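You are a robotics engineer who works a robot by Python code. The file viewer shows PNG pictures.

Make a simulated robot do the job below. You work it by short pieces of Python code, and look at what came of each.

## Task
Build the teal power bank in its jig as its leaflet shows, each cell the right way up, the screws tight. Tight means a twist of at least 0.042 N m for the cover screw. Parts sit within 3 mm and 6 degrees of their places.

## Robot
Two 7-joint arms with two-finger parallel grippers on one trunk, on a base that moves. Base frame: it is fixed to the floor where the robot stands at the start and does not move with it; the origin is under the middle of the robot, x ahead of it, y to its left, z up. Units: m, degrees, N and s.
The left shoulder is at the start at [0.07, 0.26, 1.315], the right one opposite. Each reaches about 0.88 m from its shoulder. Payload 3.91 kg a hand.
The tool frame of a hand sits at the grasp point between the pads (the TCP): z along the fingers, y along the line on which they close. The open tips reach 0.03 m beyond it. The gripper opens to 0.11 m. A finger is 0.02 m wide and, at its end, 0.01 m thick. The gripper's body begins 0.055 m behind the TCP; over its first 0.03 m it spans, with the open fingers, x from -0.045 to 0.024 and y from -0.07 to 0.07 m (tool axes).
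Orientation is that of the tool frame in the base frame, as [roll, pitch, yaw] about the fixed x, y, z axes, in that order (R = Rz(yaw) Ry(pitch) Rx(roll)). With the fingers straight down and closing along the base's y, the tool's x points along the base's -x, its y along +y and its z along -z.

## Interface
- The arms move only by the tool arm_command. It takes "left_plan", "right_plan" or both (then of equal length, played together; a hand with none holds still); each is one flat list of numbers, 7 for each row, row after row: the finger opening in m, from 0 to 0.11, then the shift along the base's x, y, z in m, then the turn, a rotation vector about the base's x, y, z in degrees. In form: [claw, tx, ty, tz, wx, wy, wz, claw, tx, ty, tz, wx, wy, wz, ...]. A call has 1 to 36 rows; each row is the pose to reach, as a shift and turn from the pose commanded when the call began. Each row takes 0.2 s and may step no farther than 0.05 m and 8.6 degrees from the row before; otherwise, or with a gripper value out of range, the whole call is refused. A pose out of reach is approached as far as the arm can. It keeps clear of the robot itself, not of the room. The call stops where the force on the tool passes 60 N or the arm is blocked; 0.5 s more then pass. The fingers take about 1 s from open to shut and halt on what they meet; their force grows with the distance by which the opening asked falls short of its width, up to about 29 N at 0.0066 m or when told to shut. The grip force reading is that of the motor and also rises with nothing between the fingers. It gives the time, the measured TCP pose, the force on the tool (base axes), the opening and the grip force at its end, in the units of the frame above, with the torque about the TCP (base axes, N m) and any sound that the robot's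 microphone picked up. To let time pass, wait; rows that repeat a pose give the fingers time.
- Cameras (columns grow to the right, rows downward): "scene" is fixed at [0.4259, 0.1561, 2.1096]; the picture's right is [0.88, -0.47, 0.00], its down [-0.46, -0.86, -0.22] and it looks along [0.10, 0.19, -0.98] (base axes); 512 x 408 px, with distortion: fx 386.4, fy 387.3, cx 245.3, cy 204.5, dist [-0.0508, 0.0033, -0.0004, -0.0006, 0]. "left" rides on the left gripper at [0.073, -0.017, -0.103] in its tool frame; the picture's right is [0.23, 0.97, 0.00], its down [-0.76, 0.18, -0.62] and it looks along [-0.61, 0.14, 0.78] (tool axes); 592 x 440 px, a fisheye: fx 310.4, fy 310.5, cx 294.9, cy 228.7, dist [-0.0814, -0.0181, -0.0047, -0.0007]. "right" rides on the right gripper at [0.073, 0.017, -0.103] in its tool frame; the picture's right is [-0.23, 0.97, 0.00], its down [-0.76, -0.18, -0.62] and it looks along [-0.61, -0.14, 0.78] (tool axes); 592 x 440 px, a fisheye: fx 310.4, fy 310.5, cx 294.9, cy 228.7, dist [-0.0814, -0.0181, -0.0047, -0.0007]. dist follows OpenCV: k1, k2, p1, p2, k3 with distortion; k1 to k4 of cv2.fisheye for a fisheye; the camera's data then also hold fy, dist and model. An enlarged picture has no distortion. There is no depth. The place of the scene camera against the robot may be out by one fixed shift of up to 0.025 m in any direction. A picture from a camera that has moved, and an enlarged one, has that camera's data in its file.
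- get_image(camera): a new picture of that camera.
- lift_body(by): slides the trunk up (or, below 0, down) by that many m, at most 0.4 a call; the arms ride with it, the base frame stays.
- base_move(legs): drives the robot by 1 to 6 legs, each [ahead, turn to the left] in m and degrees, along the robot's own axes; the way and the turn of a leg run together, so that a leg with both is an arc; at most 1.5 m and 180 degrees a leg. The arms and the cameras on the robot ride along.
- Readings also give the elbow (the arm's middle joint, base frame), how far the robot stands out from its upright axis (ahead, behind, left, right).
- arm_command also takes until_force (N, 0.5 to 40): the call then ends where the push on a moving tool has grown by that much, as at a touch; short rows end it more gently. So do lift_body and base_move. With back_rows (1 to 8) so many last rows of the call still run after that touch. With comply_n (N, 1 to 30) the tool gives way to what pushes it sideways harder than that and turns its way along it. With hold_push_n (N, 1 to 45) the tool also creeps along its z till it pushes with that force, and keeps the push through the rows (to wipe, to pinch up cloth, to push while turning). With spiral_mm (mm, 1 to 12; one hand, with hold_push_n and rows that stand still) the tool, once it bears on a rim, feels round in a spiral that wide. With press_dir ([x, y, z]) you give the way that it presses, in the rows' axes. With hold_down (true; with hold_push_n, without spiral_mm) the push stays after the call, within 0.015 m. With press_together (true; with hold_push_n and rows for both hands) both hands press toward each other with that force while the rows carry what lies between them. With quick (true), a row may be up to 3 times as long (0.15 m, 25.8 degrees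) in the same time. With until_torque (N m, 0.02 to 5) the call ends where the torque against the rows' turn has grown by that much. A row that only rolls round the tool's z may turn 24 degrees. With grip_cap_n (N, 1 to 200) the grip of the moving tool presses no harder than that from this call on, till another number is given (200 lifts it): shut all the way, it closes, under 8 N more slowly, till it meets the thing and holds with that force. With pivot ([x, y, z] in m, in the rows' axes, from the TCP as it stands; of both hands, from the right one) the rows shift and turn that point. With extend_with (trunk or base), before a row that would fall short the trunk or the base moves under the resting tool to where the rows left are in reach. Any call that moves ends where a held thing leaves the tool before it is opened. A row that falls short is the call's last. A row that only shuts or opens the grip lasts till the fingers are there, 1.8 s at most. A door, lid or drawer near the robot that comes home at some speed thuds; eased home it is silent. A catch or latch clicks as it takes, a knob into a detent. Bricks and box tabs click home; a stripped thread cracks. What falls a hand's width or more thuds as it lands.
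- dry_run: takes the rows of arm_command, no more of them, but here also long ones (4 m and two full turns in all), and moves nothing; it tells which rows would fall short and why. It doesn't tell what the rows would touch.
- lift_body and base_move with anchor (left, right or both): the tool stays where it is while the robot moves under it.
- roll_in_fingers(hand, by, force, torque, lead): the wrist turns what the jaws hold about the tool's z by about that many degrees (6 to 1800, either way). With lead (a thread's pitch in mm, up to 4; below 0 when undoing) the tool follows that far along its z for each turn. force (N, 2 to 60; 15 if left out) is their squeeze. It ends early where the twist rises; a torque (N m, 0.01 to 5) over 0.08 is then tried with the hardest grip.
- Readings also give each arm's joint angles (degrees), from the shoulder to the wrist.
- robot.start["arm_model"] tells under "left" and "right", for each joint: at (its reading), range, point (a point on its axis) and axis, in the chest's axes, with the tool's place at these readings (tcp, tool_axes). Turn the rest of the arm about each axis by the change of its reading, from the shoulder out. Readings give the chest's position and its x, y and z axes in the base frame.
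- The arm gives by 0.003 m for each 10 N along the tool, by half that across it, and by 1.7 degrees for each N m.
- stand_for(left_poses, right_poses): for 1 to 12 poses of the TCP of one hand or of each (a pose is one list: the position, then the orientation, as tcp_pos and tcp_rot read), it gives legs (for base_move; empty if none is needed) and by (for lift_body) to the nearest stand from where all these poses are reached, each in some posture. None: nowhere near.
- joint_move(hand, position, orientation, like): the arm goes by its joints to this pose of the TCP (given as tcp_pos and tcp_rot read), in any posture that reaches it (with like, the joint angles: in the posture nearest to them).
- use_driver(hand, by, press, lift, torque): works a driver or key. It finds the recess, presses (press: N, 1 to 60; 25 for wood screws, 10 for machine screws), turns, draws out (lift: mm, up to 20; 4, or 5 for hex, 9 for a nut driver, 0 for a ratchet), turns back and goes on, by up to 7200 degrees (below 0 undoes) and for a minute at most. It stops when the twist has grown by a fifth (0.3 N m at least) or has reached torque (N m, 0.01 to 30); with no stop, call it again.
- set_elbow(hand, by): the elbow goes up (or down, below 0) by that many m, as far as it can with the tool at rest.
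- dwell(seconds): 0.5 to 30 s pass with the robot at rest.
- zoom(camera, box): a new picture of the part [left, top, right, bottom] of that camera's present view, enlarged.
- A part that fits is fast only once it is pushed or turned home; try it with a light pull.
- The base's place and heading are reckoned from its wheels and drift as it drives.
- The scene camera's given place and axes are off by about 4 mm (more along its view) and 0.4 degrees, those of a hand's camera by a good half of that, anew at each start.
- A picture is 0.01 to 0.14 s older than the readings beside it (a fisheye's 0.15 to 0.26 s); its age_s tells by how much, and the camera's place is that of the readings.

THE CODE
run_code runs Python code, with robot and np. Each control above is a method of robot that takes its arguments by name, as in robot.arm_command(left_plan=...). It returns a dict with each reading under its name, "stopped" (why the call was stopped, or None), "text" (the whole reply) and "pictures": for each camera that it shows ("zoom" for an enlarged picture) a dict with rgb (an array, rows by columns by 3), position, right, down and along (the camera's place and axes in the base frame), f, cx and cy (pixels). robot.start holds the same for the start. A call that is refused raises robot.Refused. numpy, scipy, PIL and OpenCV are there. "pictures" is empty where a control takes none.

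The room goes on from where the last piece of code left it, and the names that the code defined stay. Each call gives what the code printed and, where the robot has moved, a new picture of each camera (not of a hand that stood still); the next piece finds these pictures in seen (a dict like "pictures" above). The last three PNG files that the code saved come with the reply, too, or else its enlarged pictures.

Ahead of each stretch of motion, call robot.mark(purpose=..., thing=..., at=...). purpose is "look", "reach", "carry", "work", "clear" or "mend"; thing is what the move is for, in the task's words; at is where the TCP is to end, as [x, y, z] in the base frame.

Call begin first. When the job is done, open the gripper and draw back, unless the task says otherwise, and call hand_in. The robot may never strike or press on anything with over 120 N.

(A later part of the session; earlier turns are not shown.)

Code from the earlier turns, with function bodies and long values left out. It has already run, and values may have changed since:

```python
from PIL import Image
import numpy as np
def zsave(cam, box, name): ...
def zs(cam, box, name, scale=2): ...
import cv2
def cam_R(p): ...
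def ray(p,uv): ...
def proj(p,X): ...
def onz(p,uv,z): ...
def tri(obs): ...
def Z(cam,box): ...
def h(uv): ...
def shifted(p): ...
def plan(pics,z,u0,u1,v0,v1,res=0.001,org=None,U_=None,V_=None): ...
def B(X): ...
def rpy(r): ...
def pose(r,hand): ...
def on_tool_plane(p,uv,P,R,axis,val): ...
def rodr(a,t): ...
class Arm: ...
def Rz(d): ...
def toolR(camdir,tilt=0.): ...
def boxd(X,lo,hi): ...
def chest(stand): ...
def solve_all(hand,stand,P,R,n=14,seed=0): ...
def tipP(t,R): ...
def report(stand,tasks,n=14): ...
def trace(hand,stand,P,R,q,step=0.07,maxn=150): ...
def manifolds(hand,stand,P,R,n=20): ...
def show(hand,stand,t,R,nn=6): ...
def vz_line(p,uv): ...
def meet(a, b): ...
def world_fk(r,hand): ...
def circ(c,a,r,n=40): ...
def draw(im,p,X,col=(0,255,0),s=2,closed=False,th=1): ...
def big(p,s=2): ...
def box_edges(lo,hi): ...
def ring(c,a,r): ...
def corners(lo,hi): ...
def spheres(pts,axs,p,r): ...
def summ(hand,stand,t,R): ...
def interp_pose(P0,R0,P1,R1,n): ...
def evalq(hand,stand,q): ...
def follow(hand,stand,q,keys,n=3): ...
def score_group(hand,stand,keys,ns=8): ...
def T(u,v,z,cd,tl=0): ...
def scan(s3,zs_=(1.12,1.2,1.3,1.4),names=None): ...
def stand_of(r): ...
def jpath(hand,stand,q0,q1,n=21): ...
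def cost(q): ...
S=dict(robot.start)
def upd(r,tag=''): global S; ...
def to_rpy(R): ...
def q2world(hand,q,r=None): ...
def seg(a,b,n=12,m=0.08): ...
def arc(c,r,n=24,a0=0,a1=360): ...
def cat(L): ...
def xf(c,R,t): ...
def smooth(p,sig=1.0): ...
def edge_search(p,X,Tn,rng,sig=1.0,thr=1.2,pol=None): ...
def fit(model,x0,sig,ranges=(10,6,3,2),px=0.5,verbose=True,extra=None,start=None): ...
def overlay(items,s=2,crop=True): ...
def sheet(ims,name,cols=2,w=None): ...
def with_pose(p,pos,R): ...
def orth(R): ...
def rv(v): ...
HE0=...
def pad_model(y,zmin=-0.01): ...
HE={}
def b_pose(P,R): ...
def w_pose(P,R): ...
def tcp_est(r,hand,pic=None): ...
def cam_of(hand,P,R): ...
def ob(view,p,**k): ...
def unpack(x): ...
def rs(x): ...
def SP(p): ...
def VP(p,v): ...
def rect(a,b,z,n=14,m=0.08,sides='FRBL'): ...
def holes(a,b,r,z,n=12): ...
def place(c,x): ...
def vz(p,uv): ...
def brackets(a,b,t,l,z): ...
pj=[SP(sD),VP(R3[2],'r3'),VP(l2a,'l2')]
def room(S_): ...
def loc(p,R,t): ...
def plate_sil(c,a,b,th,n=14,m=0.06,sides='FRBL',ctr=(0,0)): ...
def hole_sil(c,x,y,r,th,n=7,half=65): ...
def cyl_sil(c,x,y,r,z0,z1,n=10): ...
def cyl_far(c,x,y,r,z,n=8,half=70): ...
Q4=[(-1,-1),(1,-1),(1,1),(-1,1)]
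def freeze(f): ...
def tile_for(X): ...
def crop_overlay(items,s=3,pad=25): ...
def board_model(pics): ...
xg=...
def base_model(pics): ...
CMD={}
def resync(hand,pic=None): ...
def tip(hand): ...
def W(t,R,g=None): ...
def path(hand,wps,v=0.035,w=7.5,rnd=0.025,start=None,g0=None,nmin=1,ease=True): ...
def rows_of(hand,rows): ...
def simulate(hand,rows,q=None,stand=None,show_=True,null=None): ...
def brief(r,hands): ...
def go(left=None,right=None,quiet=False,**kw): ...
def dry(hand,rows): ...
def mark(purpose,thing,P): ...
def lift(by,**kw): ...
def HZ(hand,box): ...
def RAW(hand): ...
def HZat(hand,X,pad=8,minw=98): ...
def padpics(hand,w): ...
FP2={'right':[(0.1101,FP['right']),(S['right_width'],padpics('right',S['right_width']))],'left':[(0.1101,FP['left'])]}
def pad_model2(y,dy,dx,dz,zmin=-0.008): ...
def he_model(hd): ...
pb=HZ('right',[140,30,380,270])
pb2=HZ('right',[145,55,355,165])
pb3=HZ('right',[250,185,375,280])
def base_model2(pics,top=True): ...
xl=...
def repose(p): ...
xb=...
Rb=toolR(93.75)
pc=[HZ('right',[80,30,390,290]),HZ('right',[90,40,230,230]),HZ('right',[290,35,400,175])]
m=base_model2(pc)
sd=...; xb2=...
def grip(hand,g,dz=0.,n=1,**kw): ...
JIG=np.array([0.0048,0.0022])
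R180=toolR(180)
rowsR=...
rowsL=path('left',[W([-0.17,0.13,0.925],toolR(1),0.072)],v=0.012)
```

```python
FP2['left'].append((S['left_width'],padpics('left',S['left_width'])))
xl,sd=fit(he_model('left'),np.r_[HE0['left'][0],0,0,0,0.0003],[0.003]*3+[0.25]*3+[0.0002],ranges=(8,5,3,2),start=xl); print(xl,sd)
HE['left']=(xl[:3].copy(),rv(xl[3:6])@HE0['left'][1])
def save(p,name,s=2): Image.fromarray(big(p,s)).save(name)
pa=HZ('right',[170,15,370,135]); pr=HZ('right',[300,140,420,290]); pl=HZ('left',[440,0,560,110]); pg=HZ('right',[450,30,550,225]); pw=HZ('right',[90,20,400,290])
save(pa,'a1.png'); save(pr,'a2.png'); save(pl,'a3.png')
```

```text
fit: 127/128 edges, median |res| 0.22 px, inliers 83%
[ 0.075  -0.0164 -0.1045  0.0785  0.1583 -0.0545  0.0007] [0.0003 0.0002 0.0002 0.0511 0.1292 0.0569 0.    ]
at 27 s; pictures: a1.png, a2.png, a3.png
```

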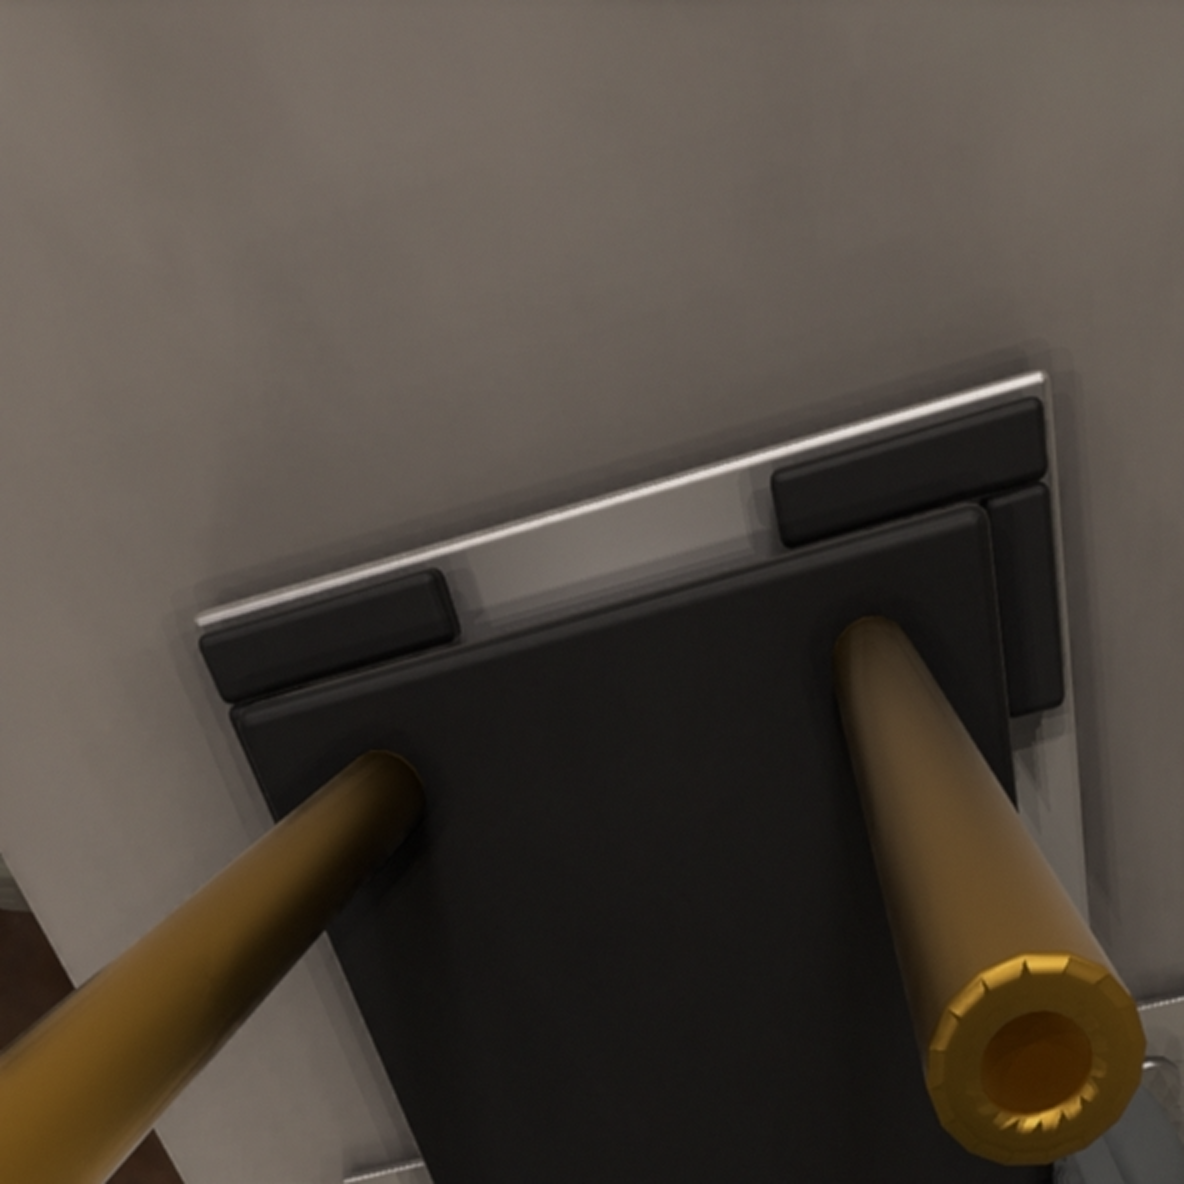

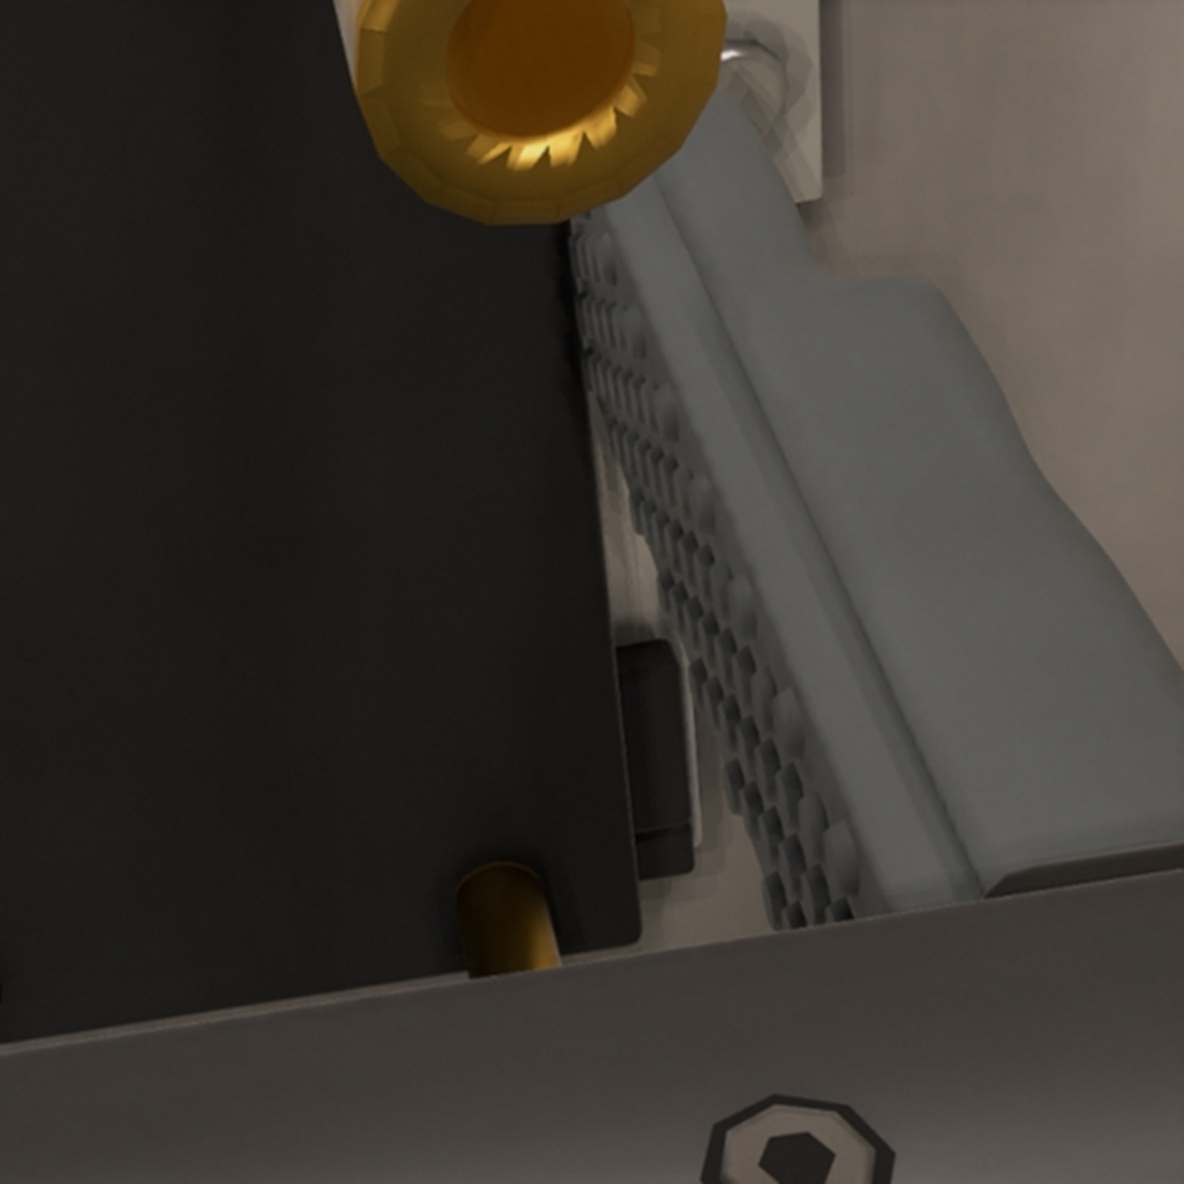

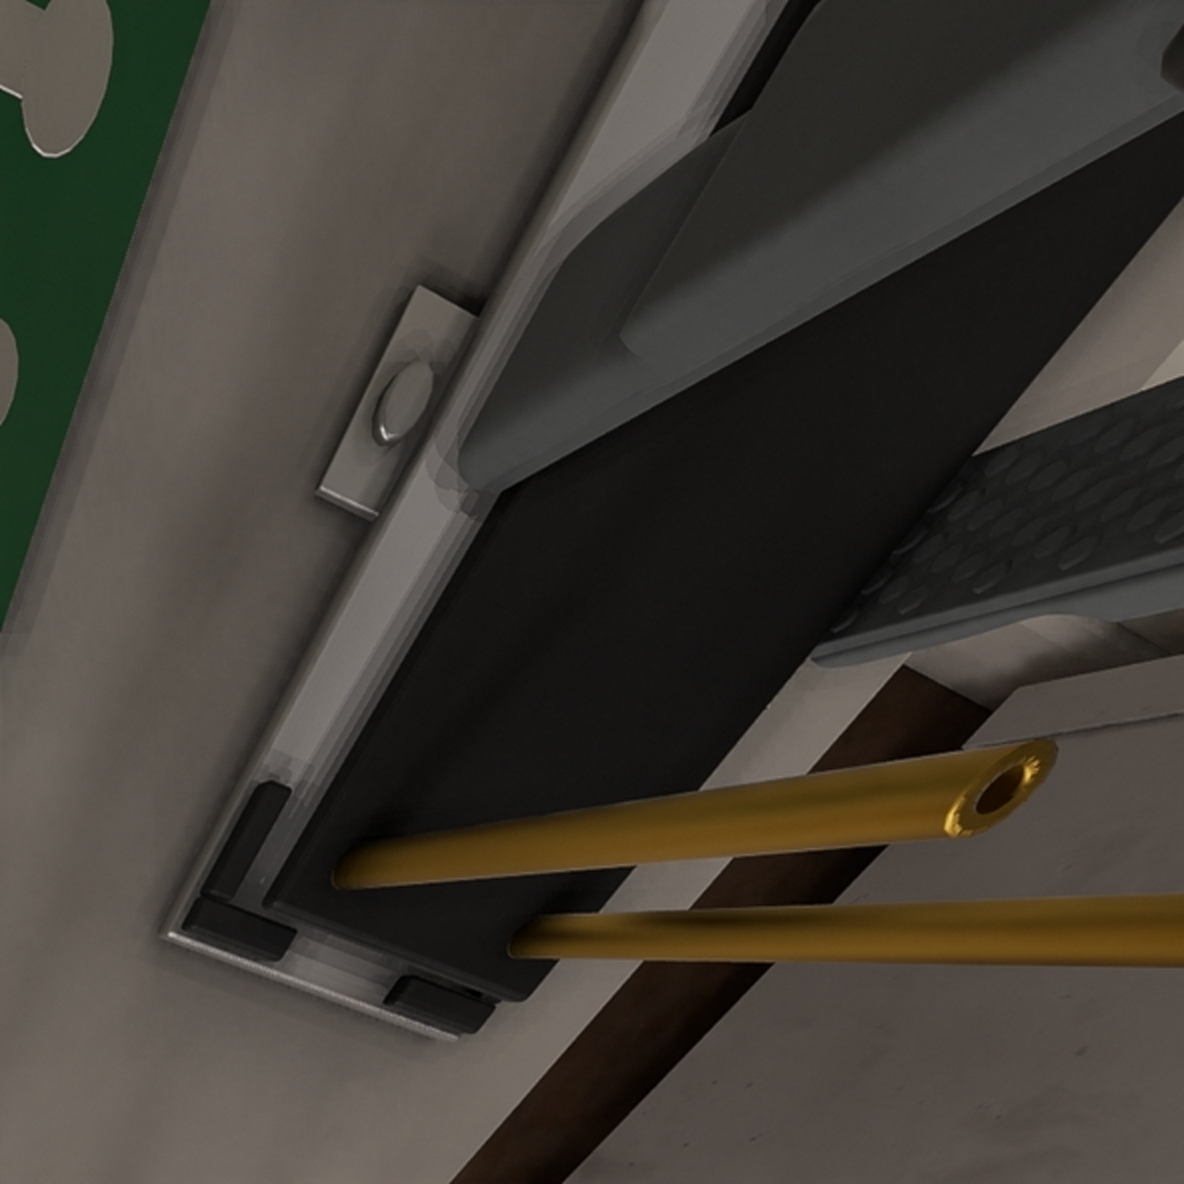

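```python
def hidden(o,X,boxes):
    hid=np.zeros(len(X),bool)
    for R,t,lo,hi in boxes:
        a=(o-t)@R; d=(X-o)@R; d=np.where(np.abs(d)<1e-9,1e-9,d)
        t1=(np.array(lo)-a)/d; t2=(np.array(hi)-a)/d; tn=np.minimum(t1,t2).max(1); tf=np.maximum(t1,t2).min(1)
        hid|=(tn<tf)&(tf>0.02)&(tn<1-0.0015/np.linalg.norm(d,axis=1))
    return hid
def grip_boxes(P,R,w):
    Bx=[(R,P,[-0.03,-0.066,-0.10],[0.0275,0.066,-0.055])]
    for s in (-1,1):
        for y1,z0,z1,xh in ((0.0115,0.008,0.0305,0.0112),(0.017,-0.06,0.013,0.0118)):
            ys=sorted([s*(w/2-0.0008),s*(w/2+y1)]); Bx.append((R,P,[-xh,ys[0],z0],[xh,ys[1],z1]))
    return Bx
def post_boxes(R,t,z0=0.0,r=0.0042): return [(R,t,[sx*0.053-r,sy*0.022-r,z0],[sx*0.053+r,sy*0.022+r,0.0895]) for sx,sy in Q4]
def It(p,c,occ=(),pol=None): return (p,c,pol,occ)
def vis(m):
    return ~hidden(np.array(m[0]['position']),m[1][0],m[3]) if len(m)>3 and len(m[3]) else np.ones(len(m[1][0]),bool)
def fit(model,x0,sig,ranges=(10,6,3,2),px=0.5,verbose=True,extra=None,start=None):
    x0=np.array(x0,float); sig=np.array(sig,float); y=np.zeros(len(x0)) if start is None else (np.array(start)-x0)/sig
    for rng in ranges:
        M=model(x0+y*sig); E=[]
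        for m in M:
            uv,n,ok=edge_search(m[0],m[1][0],m[1][1],rng,pol=(m[2] if len(m)>2 else None)); E.append((uv,n,ok&vis(m)))
        sc=max(px,rng*0.25)
        def raw(y): return np.concatenate([(((proj(m[0],m[1][0])-e[0])*e[1]).sum(1))[e[2]] for m,e in zip(model(x0+y*sig),E)])
        r0=raw(y); Jm=np.array([(raw(y+1e-3*np.eye(len(y))[k])-r0)/1e-3 for k in range(len(y))]).T
        if extra is not None:
            e0=extra(x0+y*sig); Je=np.array([(extra(x0+(y+1e-3*np.eye(len(y))[k])*sig)-e0)/1e-3 for k in range(len(y))]).T
        dy=np.zeros(len(y))
        for it in range(12):
            rr=r0+Jm@dy; s_=sc*(3 if it<2 else 1); w=0.36/sc**2/(1+(rr/s_)**2)
            A=Jm.T@(Jm*w[:,None])+np.eye(len(y)); b=-Jm.T@(w*r0)-y
            if extra is not None: A=A+Je.T@Je; b=b-Je.T@e0
            dy=np.linalg.solve(A,b)
        y=y+dy
    rr=raw(y); sd=np.sqrt(np.diag(np.linalg.inv(A)))*sig
    if verbose:
        k=np.cumsum([0]+[e[2].sum() for e in E]); print('fit: %d edges, median %.2f px, inliers %.0f%% |'%(len(rr),np.median(np.abs(rr)),100*np.mean(np.abs(rr)<1)),' '.join('%d:%.2f'%(k[i+1]-k[i],np.median(np.abs(rr[k[i]:k[i+1]]))) for i in range(len(E)) if k[i+1]>k[i]))
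    return x0+y*sig,sd
def overlay(items,s=2,crop=True):
    ims={}; cols=[(0,255,0),(255,60,255),(0,255,255),(255,255,0)]; cnt={}
    for m in items:
        key=id(m[0]['rgb'])
        if key not in ims: ims[key]=np.clip(big(m[0],s).astype(float)*1.5,0,255).astype(np.uint8); cnt[key]=0
        front=((m[1][0]-m[0]['position'])@np.array(m[0]['along']))>0.01
        for uv in ((proj(m[0],m[1][0])+0.5)*s-0.5)[vis(m)&front]:
            if np.all(np.abs(uv)<1e4): cv2.circle(ims[key],tuple(np.round(uv*16).astype(int)),18,cols[cnt[key]%4],-1,cv2.LINE_AA,4)
        cnt[key]+=1
    return list(ims.values())
def jig_curves(c,a=0.0626,b=0.0336,t=0.006,l=0.018,th=0.003,inner=True,n=8):
    L=[]
    for sx,sy in Q4:
        o={1:'R',-1:'L'}; f={1:'B',-1:'F'}
        L.append(plate_sil(c,t/2,(l+t)/2,th,n,0.15,o[sx],(sx*(a+t/2),sy*(b+t/2-l/2))))
        L.append(plate_sil(c,t/2,(l+t)/2,th,4,0.25,'FB',(sx*(a+t/2),sy*(b+t/2-l/2))))
        L.append(plate_sil(c,l/2,t/2,th,n,0.15,f[sy]+(f[-sy] if inner else ''),(sx*(a-l/2),sy*(b+t/2))))
        L.append(plate_sil(c,l/2,t/2,th,4,0.25,o[-sx],(sx*(a-l/2),sy*(b+t/2))))
        if inner: L.append(plate_sil(c,t/2,l/2,th,n,0.15,o[-sx],(sx*(a+t/2),sy*(b-l/2))))
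    return cat(L)
def mj(x):
    R=Rz(x[3]); t=x[:3]; return [It(p,xf(jig_curves(loc(p,R,t),*x[4:9]),R,t)) for p in pj]
xj,sd=fit(mj,[0.0048,0.0022,0.855,0,0.0626,0.0336,0.006,0.018,0.003],[0.001,0.001,0.002,0.3,0.0005,0.0005,0.0005,0.0005,0.001],ranges=(3,2,2)); print(xj*1000,sd*1000)
def green_curves(c,a=0.0579,b=0.0289,th=0.0016,pads=False): return cat([plate_sil(c,a,b,th,18)]+[hole_sil(c,sx*0.053,sy*0.022,0.00405,th) for sx,sy in Q4])
def base_curves(c,plate=True,z0=0.012):
    L=[cyl_sil(c,sx*0.053,sy*0.022,0.00347,z0,0.085,14) for sx,sy in Q4]+[cyl_far(c,sx*0.053,sy*0.022,0.00347,0.0887) for sx,sy in Q4]
    return cat(L+([plate_sil(c,0.0619,0.0329,0.0026,n=22)] if plate else []))
def dpose(PR,d): return PR[0]+d[:3],rv(d[3:6])@PR[1]
def cams(pics,hand,PR): c=cam_of(hand,*PR); return [with_pose(p,*c) for p in pics]
def m1(x):
    TR=dpose(CMD['right'],x[0:6]); TL=dpose(CMD['left'],x[6:12]); tb,Rb_=x[12:15],rv(x[15:18]); Rj=Rz(xj[3]); tj=xj[:3]+[0,0,x[18]]; Rg=Rz(xg[3]); tg=xg[:3]+x[19:22]
    gb=grip_boxes(*TR,0.0654); ob_=gb+post_boxes(Rb_,tb); plate=[(Rb_,tb,[-0.0625,-0.0335,-0.003],[0.0625,0.0335,0])]; out=[]
    for p in cams([pa,pr,pw],'right',TR)+cams([pl],'left',TL):
        out.append(It(p,xf(base_curves(loc(p,Rb_,tb)),Rb_,tb),gb+post_boxes(Rb_,tb,r=0.0022)))
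        out.append(It(p,xf(jig_curves(loc(p,Rj,tj),*xj[4:9]),Rj,tj),ob_+plate))
    for p in cams([pg],'right',TR)+cams([pl],'left',TL): out.append(It(p,xf(green_curves(loc(p,Rg,tg)),Rg,tg),ob_))
    return out
x0=np.r_[np.zeros(12),JIG[0]+0.0005,JIG[1]+0.0003,0.8705,0,0,0,0,0,0,0]; sg=[0.002]*3+[0.25]*3+[0.002]*3+[0.25]*3+[0.002]*3+[0.7]*3+[0.0005]+[0.0002,0.0002,0.0005]
x,sd=fit(m1,x0,sg,ranges=(14,10,6,3,2,2)); print('R',x[:6],'L',x[6:12],'\nplate',x[12:18],sd[12:18],x[18:])
sheet(overlay(m1(x),1),'a1.png',3)
```

```text
fit: 500 edges, median 0.29 px, inliers 86% | 176:0.24 176:0.22 148:0.78
[   4.5317    2.075   857.3363 -118.2873   62.8513   33.7532    5.758    17.9374    4.8842] [ 0.0433  0.045   0.1877 30.7621  0.0608  0.0548  0.0808  0.0631  0.2374]
fit: 631 edges, median 0.36 px, inliers 79% | 87:0.37 42:0.21 16:0.52 6:0.05 120:0.43 54:0.77 101:0.48 68:0.75 128:0.21 9:0.06
R [-0.0023 -0.0003  0.0005  0.0183 -0.4094  0.0024] L [-0.0004  0.0013 -0.0003  0.3805 -0.2079  0.0761] 
plate [ 0.003   0.0018  0.8707  0.0373 -0.431   0.0853] [0.     0.0001 0.0004 0.1029 0.0742 0.0439] [ 0.0007  0.      0.0003 -0.0007]
at 27 s; pictures: a1.png
```

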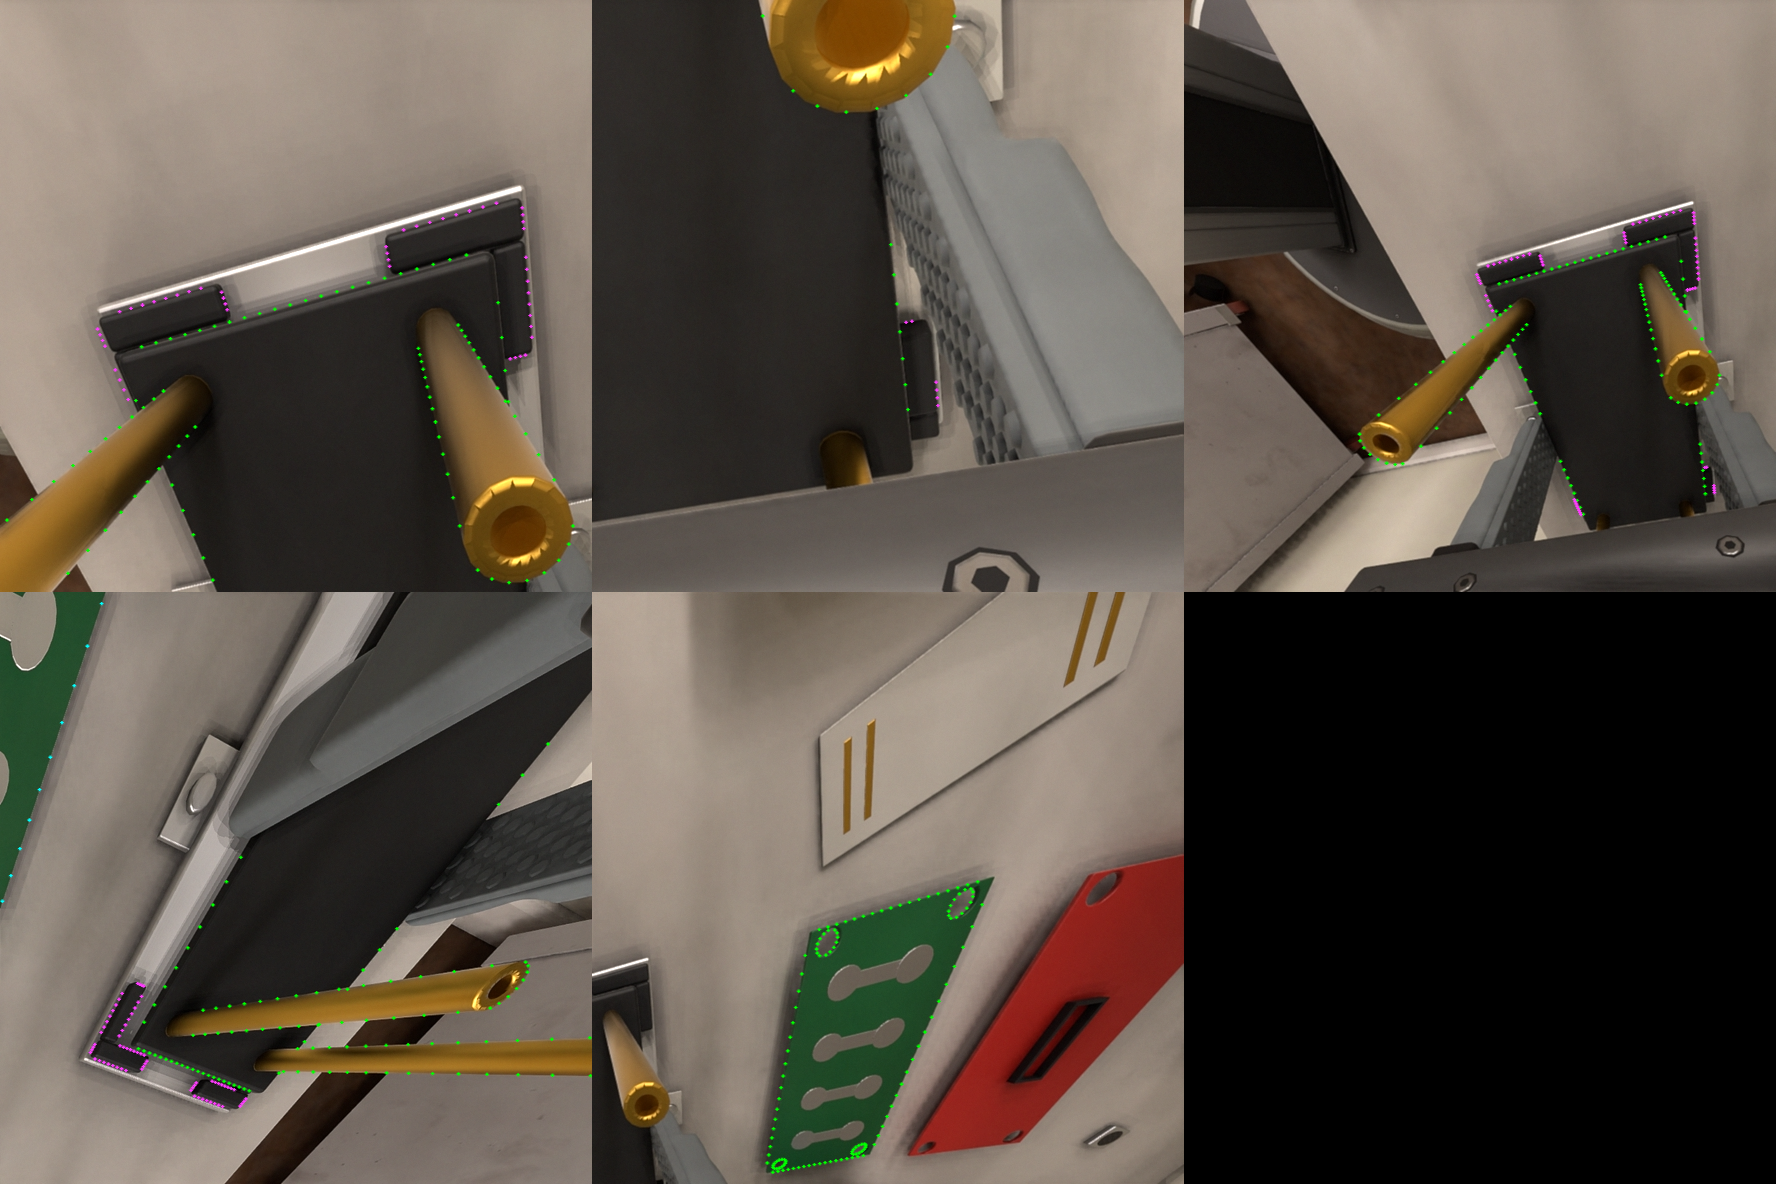

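```python
def m2(x):
    TR=dpose(CMD['right'],x[0:6]); TL=dpose(CMD['left'],x[6:12]); tb,Rb_=x[12:15],rv(x[15:18]); j=x[22:31]; Rj=Rz(j[3]); tj=j[:3]; Rg=Rz(xg[3]); tg=xg[:3]+x[19:22]
    gb=grip_boxes(*TR,0.0654); ob_=gb+post_boxes(Rb_,tb); plate=[(Rb_,tb,[-0.0625,-0.0335,-0.003],[0.0625,0.0335,0])]; out=[]
    for p in cams([pa,pr,pw],'right',TR)+cams([pl],'left',TL):
        out.append(It(p,xf(base_curves(loc(p,Rb_,tb)),Rb_,tb),gb+post_boxes(Rb_,tb,r=0.0022)))
        out.append(It(p,xf(jig_curves(loc(p,Rj,tj),*j[4:9]),Rj,tj),ob_+plate))
    for p in cams([pg],'right',TR)+cams([pl],'left',TL): out.append(It(p,xf(green_curves(loc(p,Rg,tg)),Rg,tg),ob_))
    out+=[It(p,xf(jig_curves(loc(p,Rj,tj),*j[4:9]),Rj,tj)) for p in pj[:2]]
    return out
j0=[0.0046,0.0021,0.856,-0.1,0.0627,0.0337,0.006,0.018,0.003]
x2,sd=fit(m2,np.r_[x0,j0],sg+[0.001,0.001,0.002,0.3,0.0005,0.0005,0.0005,0.0005,0.001],ranges=(6,4,3,2,2),start=np.r_[x,j0]); print('R',x2[:6],'L',x2[6:12],'\nplate',x2[12:18]*1000,x2[18:22],'\njig',x2[22:]*1000)
sheet(overlay(m2(x2),1)[:4],'a1.png',2)
```

```text
fit: 990 edges, median 0.27 px, inliers 90% | 86:0.40 48:0.21 16:0.59 5:0.08 120:0.45 61:0.23 101:0.48 64:0.50 128:0.20 9:0.15 176:0.13 176:0.19
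R [-0.0016 -0.0006  0.0005  0.0332 -0.3511  0.0763] L [ 0.0003  0.0013  0.0001  0.4112 -0.1961  0.068 ] 
plate [   3.6576    1.5561  870.7081   63.1784 -381.7741  130.7593] [ 0.      0.0005  0.0001 -0.0008] 
jig [  4.5957   1.9742 856.2616 -65.2165  62.5724  33.5089   6.1196  17.9381   2.0182]
at 27 s; pictures: a1.png
```

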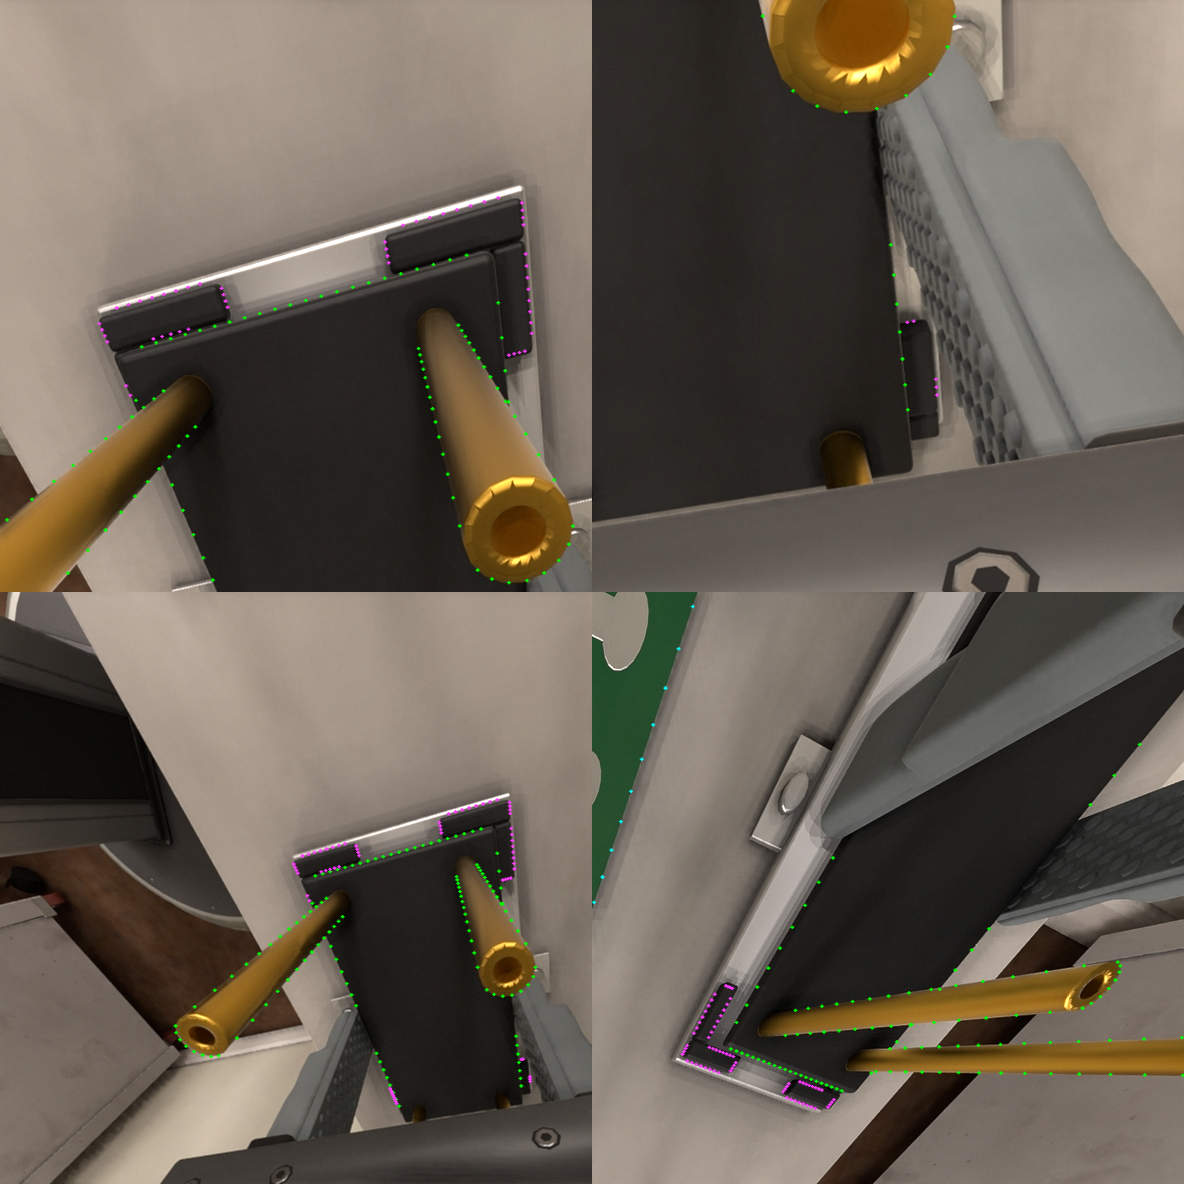

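```python
xj=x2[22:].copy(); JIG=xj[:2].copy(); RJ=Rz(xj[3])
def corrected(hand,cur,tgt,g=None):
    D=tgt[1]@cur[1].T; P,R=CMD[hand]; return (D@(P-cur[0])+tgt[0],D@R,g)
cur=(x2[12:15],rv(x2[15:18]))
r=go(right=path('right',[corrected('right',cur,(np.r_[JIG,0.8612],RJ))],v=0.005))
pa=HZ('right',[170,15,370,135]); pr=HZ('right',[300,140,420,290]); pl=HZ('left',[440,0,560,110]); pg=HZ('right',[450,30,550,225]); pw=HZ('right',[90,20,400,290])
xs=x2.copy(); xs[12:18]=np.r_[JIG,0.8612,0,0,0]; x0[12:15]=xs[12:15]
sg2=sg+[1e-5]*9
x3,sd=fit(m2,np.r_[x0,xj],sg2,ranges=(10,6,4,3,2,2),start=xs); print('R',x3[:6],'L',x3[6:12],'\nplate',x3[12:18]*1000,x3[18:22])
sheet(overlay(m2(x3),1)[:4],'a1.png',2)
```

```text
right tip [  6.2   2.7 858.3] off [ 0.3  0.1 -0.2] [ 0.1 -0.2  0.1] w 65.4 grip 28.6 F [-0.9 -0.5  1.3] M [-0.06 -0.11 -0.02]
   q [100, -1, -118, 104, -60, 4, -102] elbow [ 0.2  -0.08  1.27] clear 0.097 bench trunk 1.216
   t 27.3 stopped: None ["right joints allow a turn about the tool's z of: [280.0, -80.0]"]
fit: 991 edges, median 0.24 px, inliers 91% | 88:0.34 48:0.21 16:0.49 6:0.11 119:0.27 61:0.20 100:0.46 65:0.78 127:0.21 9:0.06 176:0.13 176:0.19
R [-0.0021 -0.0006  0.0014  0.2711 -0.5377  0.2939] L [-0.001   0.0007 -0.0018  0.3794 -0.2969  0.0458] 
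plate [   4.1403    2.0629  862.1238  244.144  -245.0918   83.8222] [ 0.      0.0005  0.     -0.0003]
at 27 s; pictures: scene, right, a1.png
```

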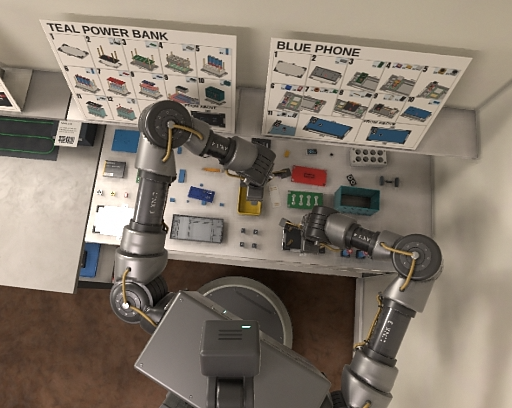

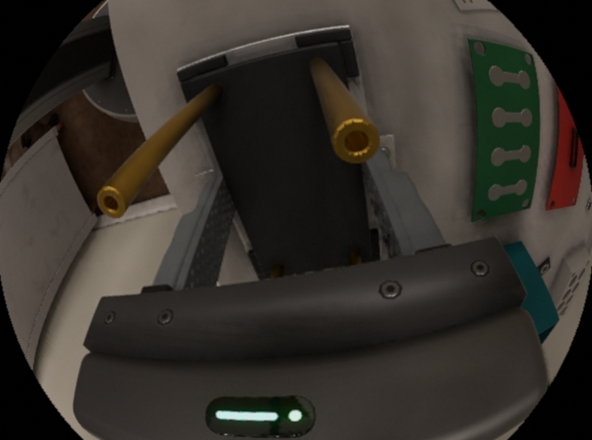

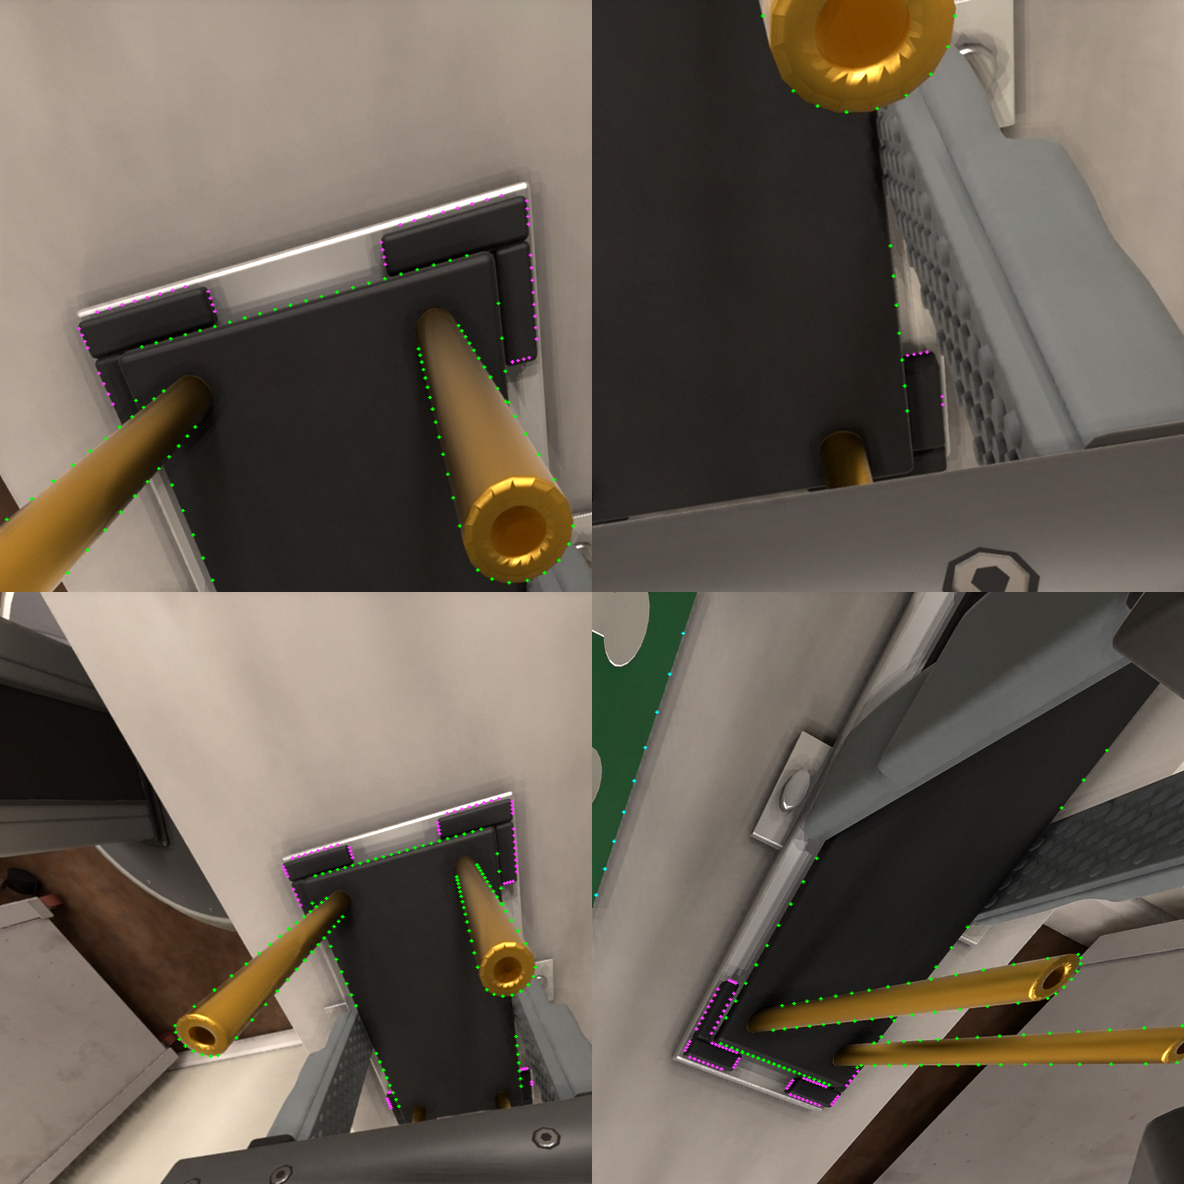

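```python
r=upd(robot.dwell(seconds=0.5)); brief(r,['right'])
pl2=HZ('left',[440,25,530,105]); save(pl2,'a1.png')
sj=Z('scene',[270,210,335,262]); save(sj,'a2.png')
```

```text
right tip [  4.5   3.1 858.3] off [-1.2  0.5 -0.2] [ 0.1 -0.1  0.1] w 65.4 grip 29.3 F [-0.1 -0.7 -1. ] M [ 0.01  0.03 -0.04]
   q [100, -1, -118, 104, -60, 3, -102] elbow [ 0.2  -0.08  1.27] clear 0.096 bench trunk 1.216
   t 27.8 stopped: None ['left_mean force: [-0.36, 0.06, 0.14]', 'right_mean force: [-0.29, 0.22, -1.26]']
at 28 s; pictures: scene, a1.png, a2.png
```

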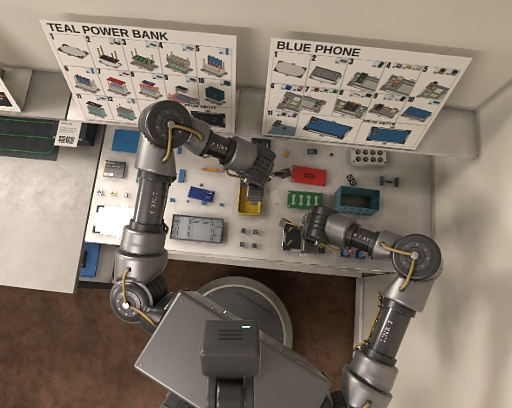

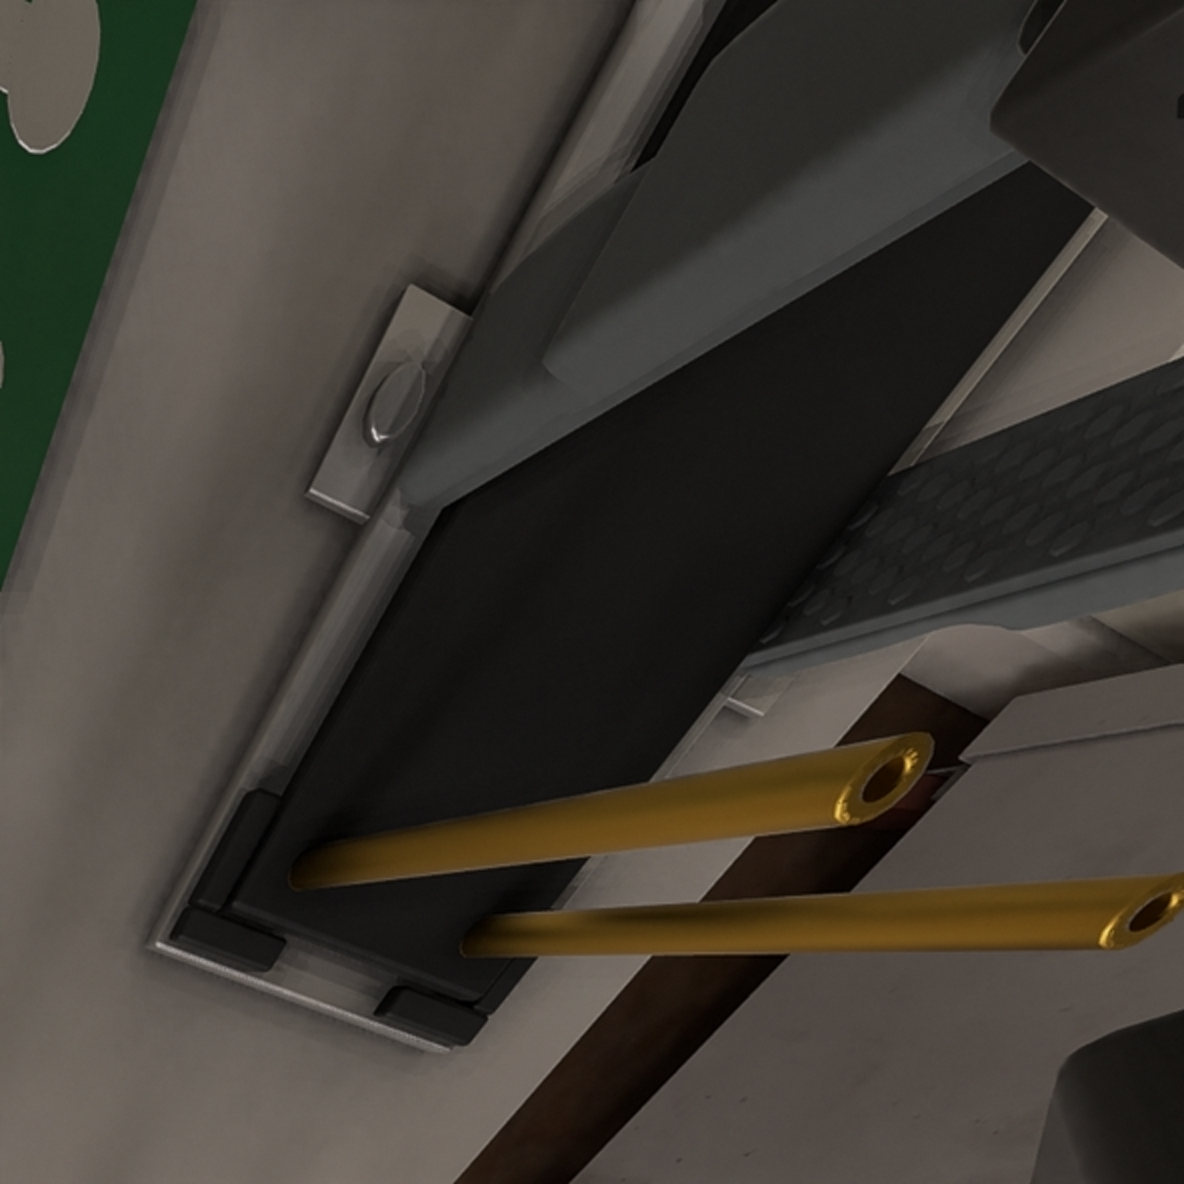

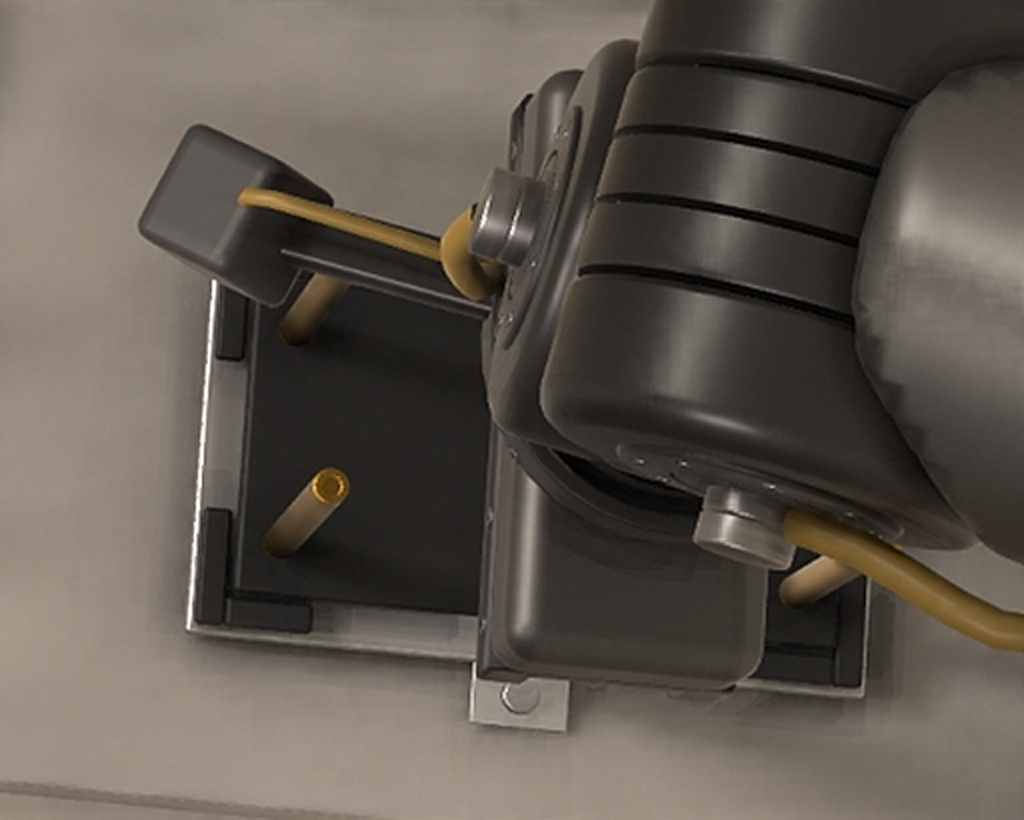

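```python
pa=HZ('right',[170,15,370,135]); pr=HZ('right',[300,140,420,290]); pl=HZ('left',[440,0,560,110]); pg=HZ('right',[450,30,550,225]); pw=HZ('right',[90,20,400,290])
x3,sd=fit(m2,np.r_[x0,xj],sg2,ranges=(6,4,3,2,2),start=x3); print('R',x3[:6],'L',x3[6:12],'\nplate',x3[12:18]*1000,x3[18:22])
cur=(x3[12:15],rv(x3[15:18]))
w1=corrected('right',cur,(np.r_[JIG,0.8605],RJ)); w2=corrected('right',cur,(np.r_[JIG,0.8535],RJ))
r=go(right=path('right',[w1,w2],v=0.0012,rnd=0.0005,ease=False),until_force=4)
```

```text
fit: 1007 edges, median 0.25 px, inliers 92% | 87:0.31 65:0.40 15:0.57 5:0.20 117:0.31 77:0.28 99:0.31 73:0.24 109:0.35 8:0.11 176:0.12 176:0.19
R [-0.0006 -0.0001 -0.0028  0.2196 -0.1406  0.3452] L [ 0.0004  0.0003 -0.0023  0.4801 -0.1596  0.0492] 
plate [  5.5619   2.522  858.1582 181.6699 -44.2237 130.5224] [ 0.      0.0003  0.     -0.0001]
right tip [  4.3   2.5 855.5] off [-0.2  0.2 -0.5] [-0.1  0.   0. ] w 65.4 grip 28.8 F [ 0.3 -0.1 -2.1] M [-0.01 -0.01  0.  ]
   q [100, -1, -118, 104, -60, 4, -102] elbow [ 0.19 -0.08  1.27] clear 0.094 bench trunk 1.215
   t 29.8 stopped: stopped in row 7 (right hand): the force on the tool changed by as much as was asked; the commanded pose now lies on the row's line, as far along as the tool got ["right joints allow a turn about the tool's z of: [280.0, -80.0]", "stopped in row 7 (right hand): the force on the tool changed by as much as was asked; the commanded pose now lies on the row's line, as far along as the tool got"]
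at 30 s; pictures: scene, 127_zoom.png, 128_zoom.png, 129_zoom.png
```

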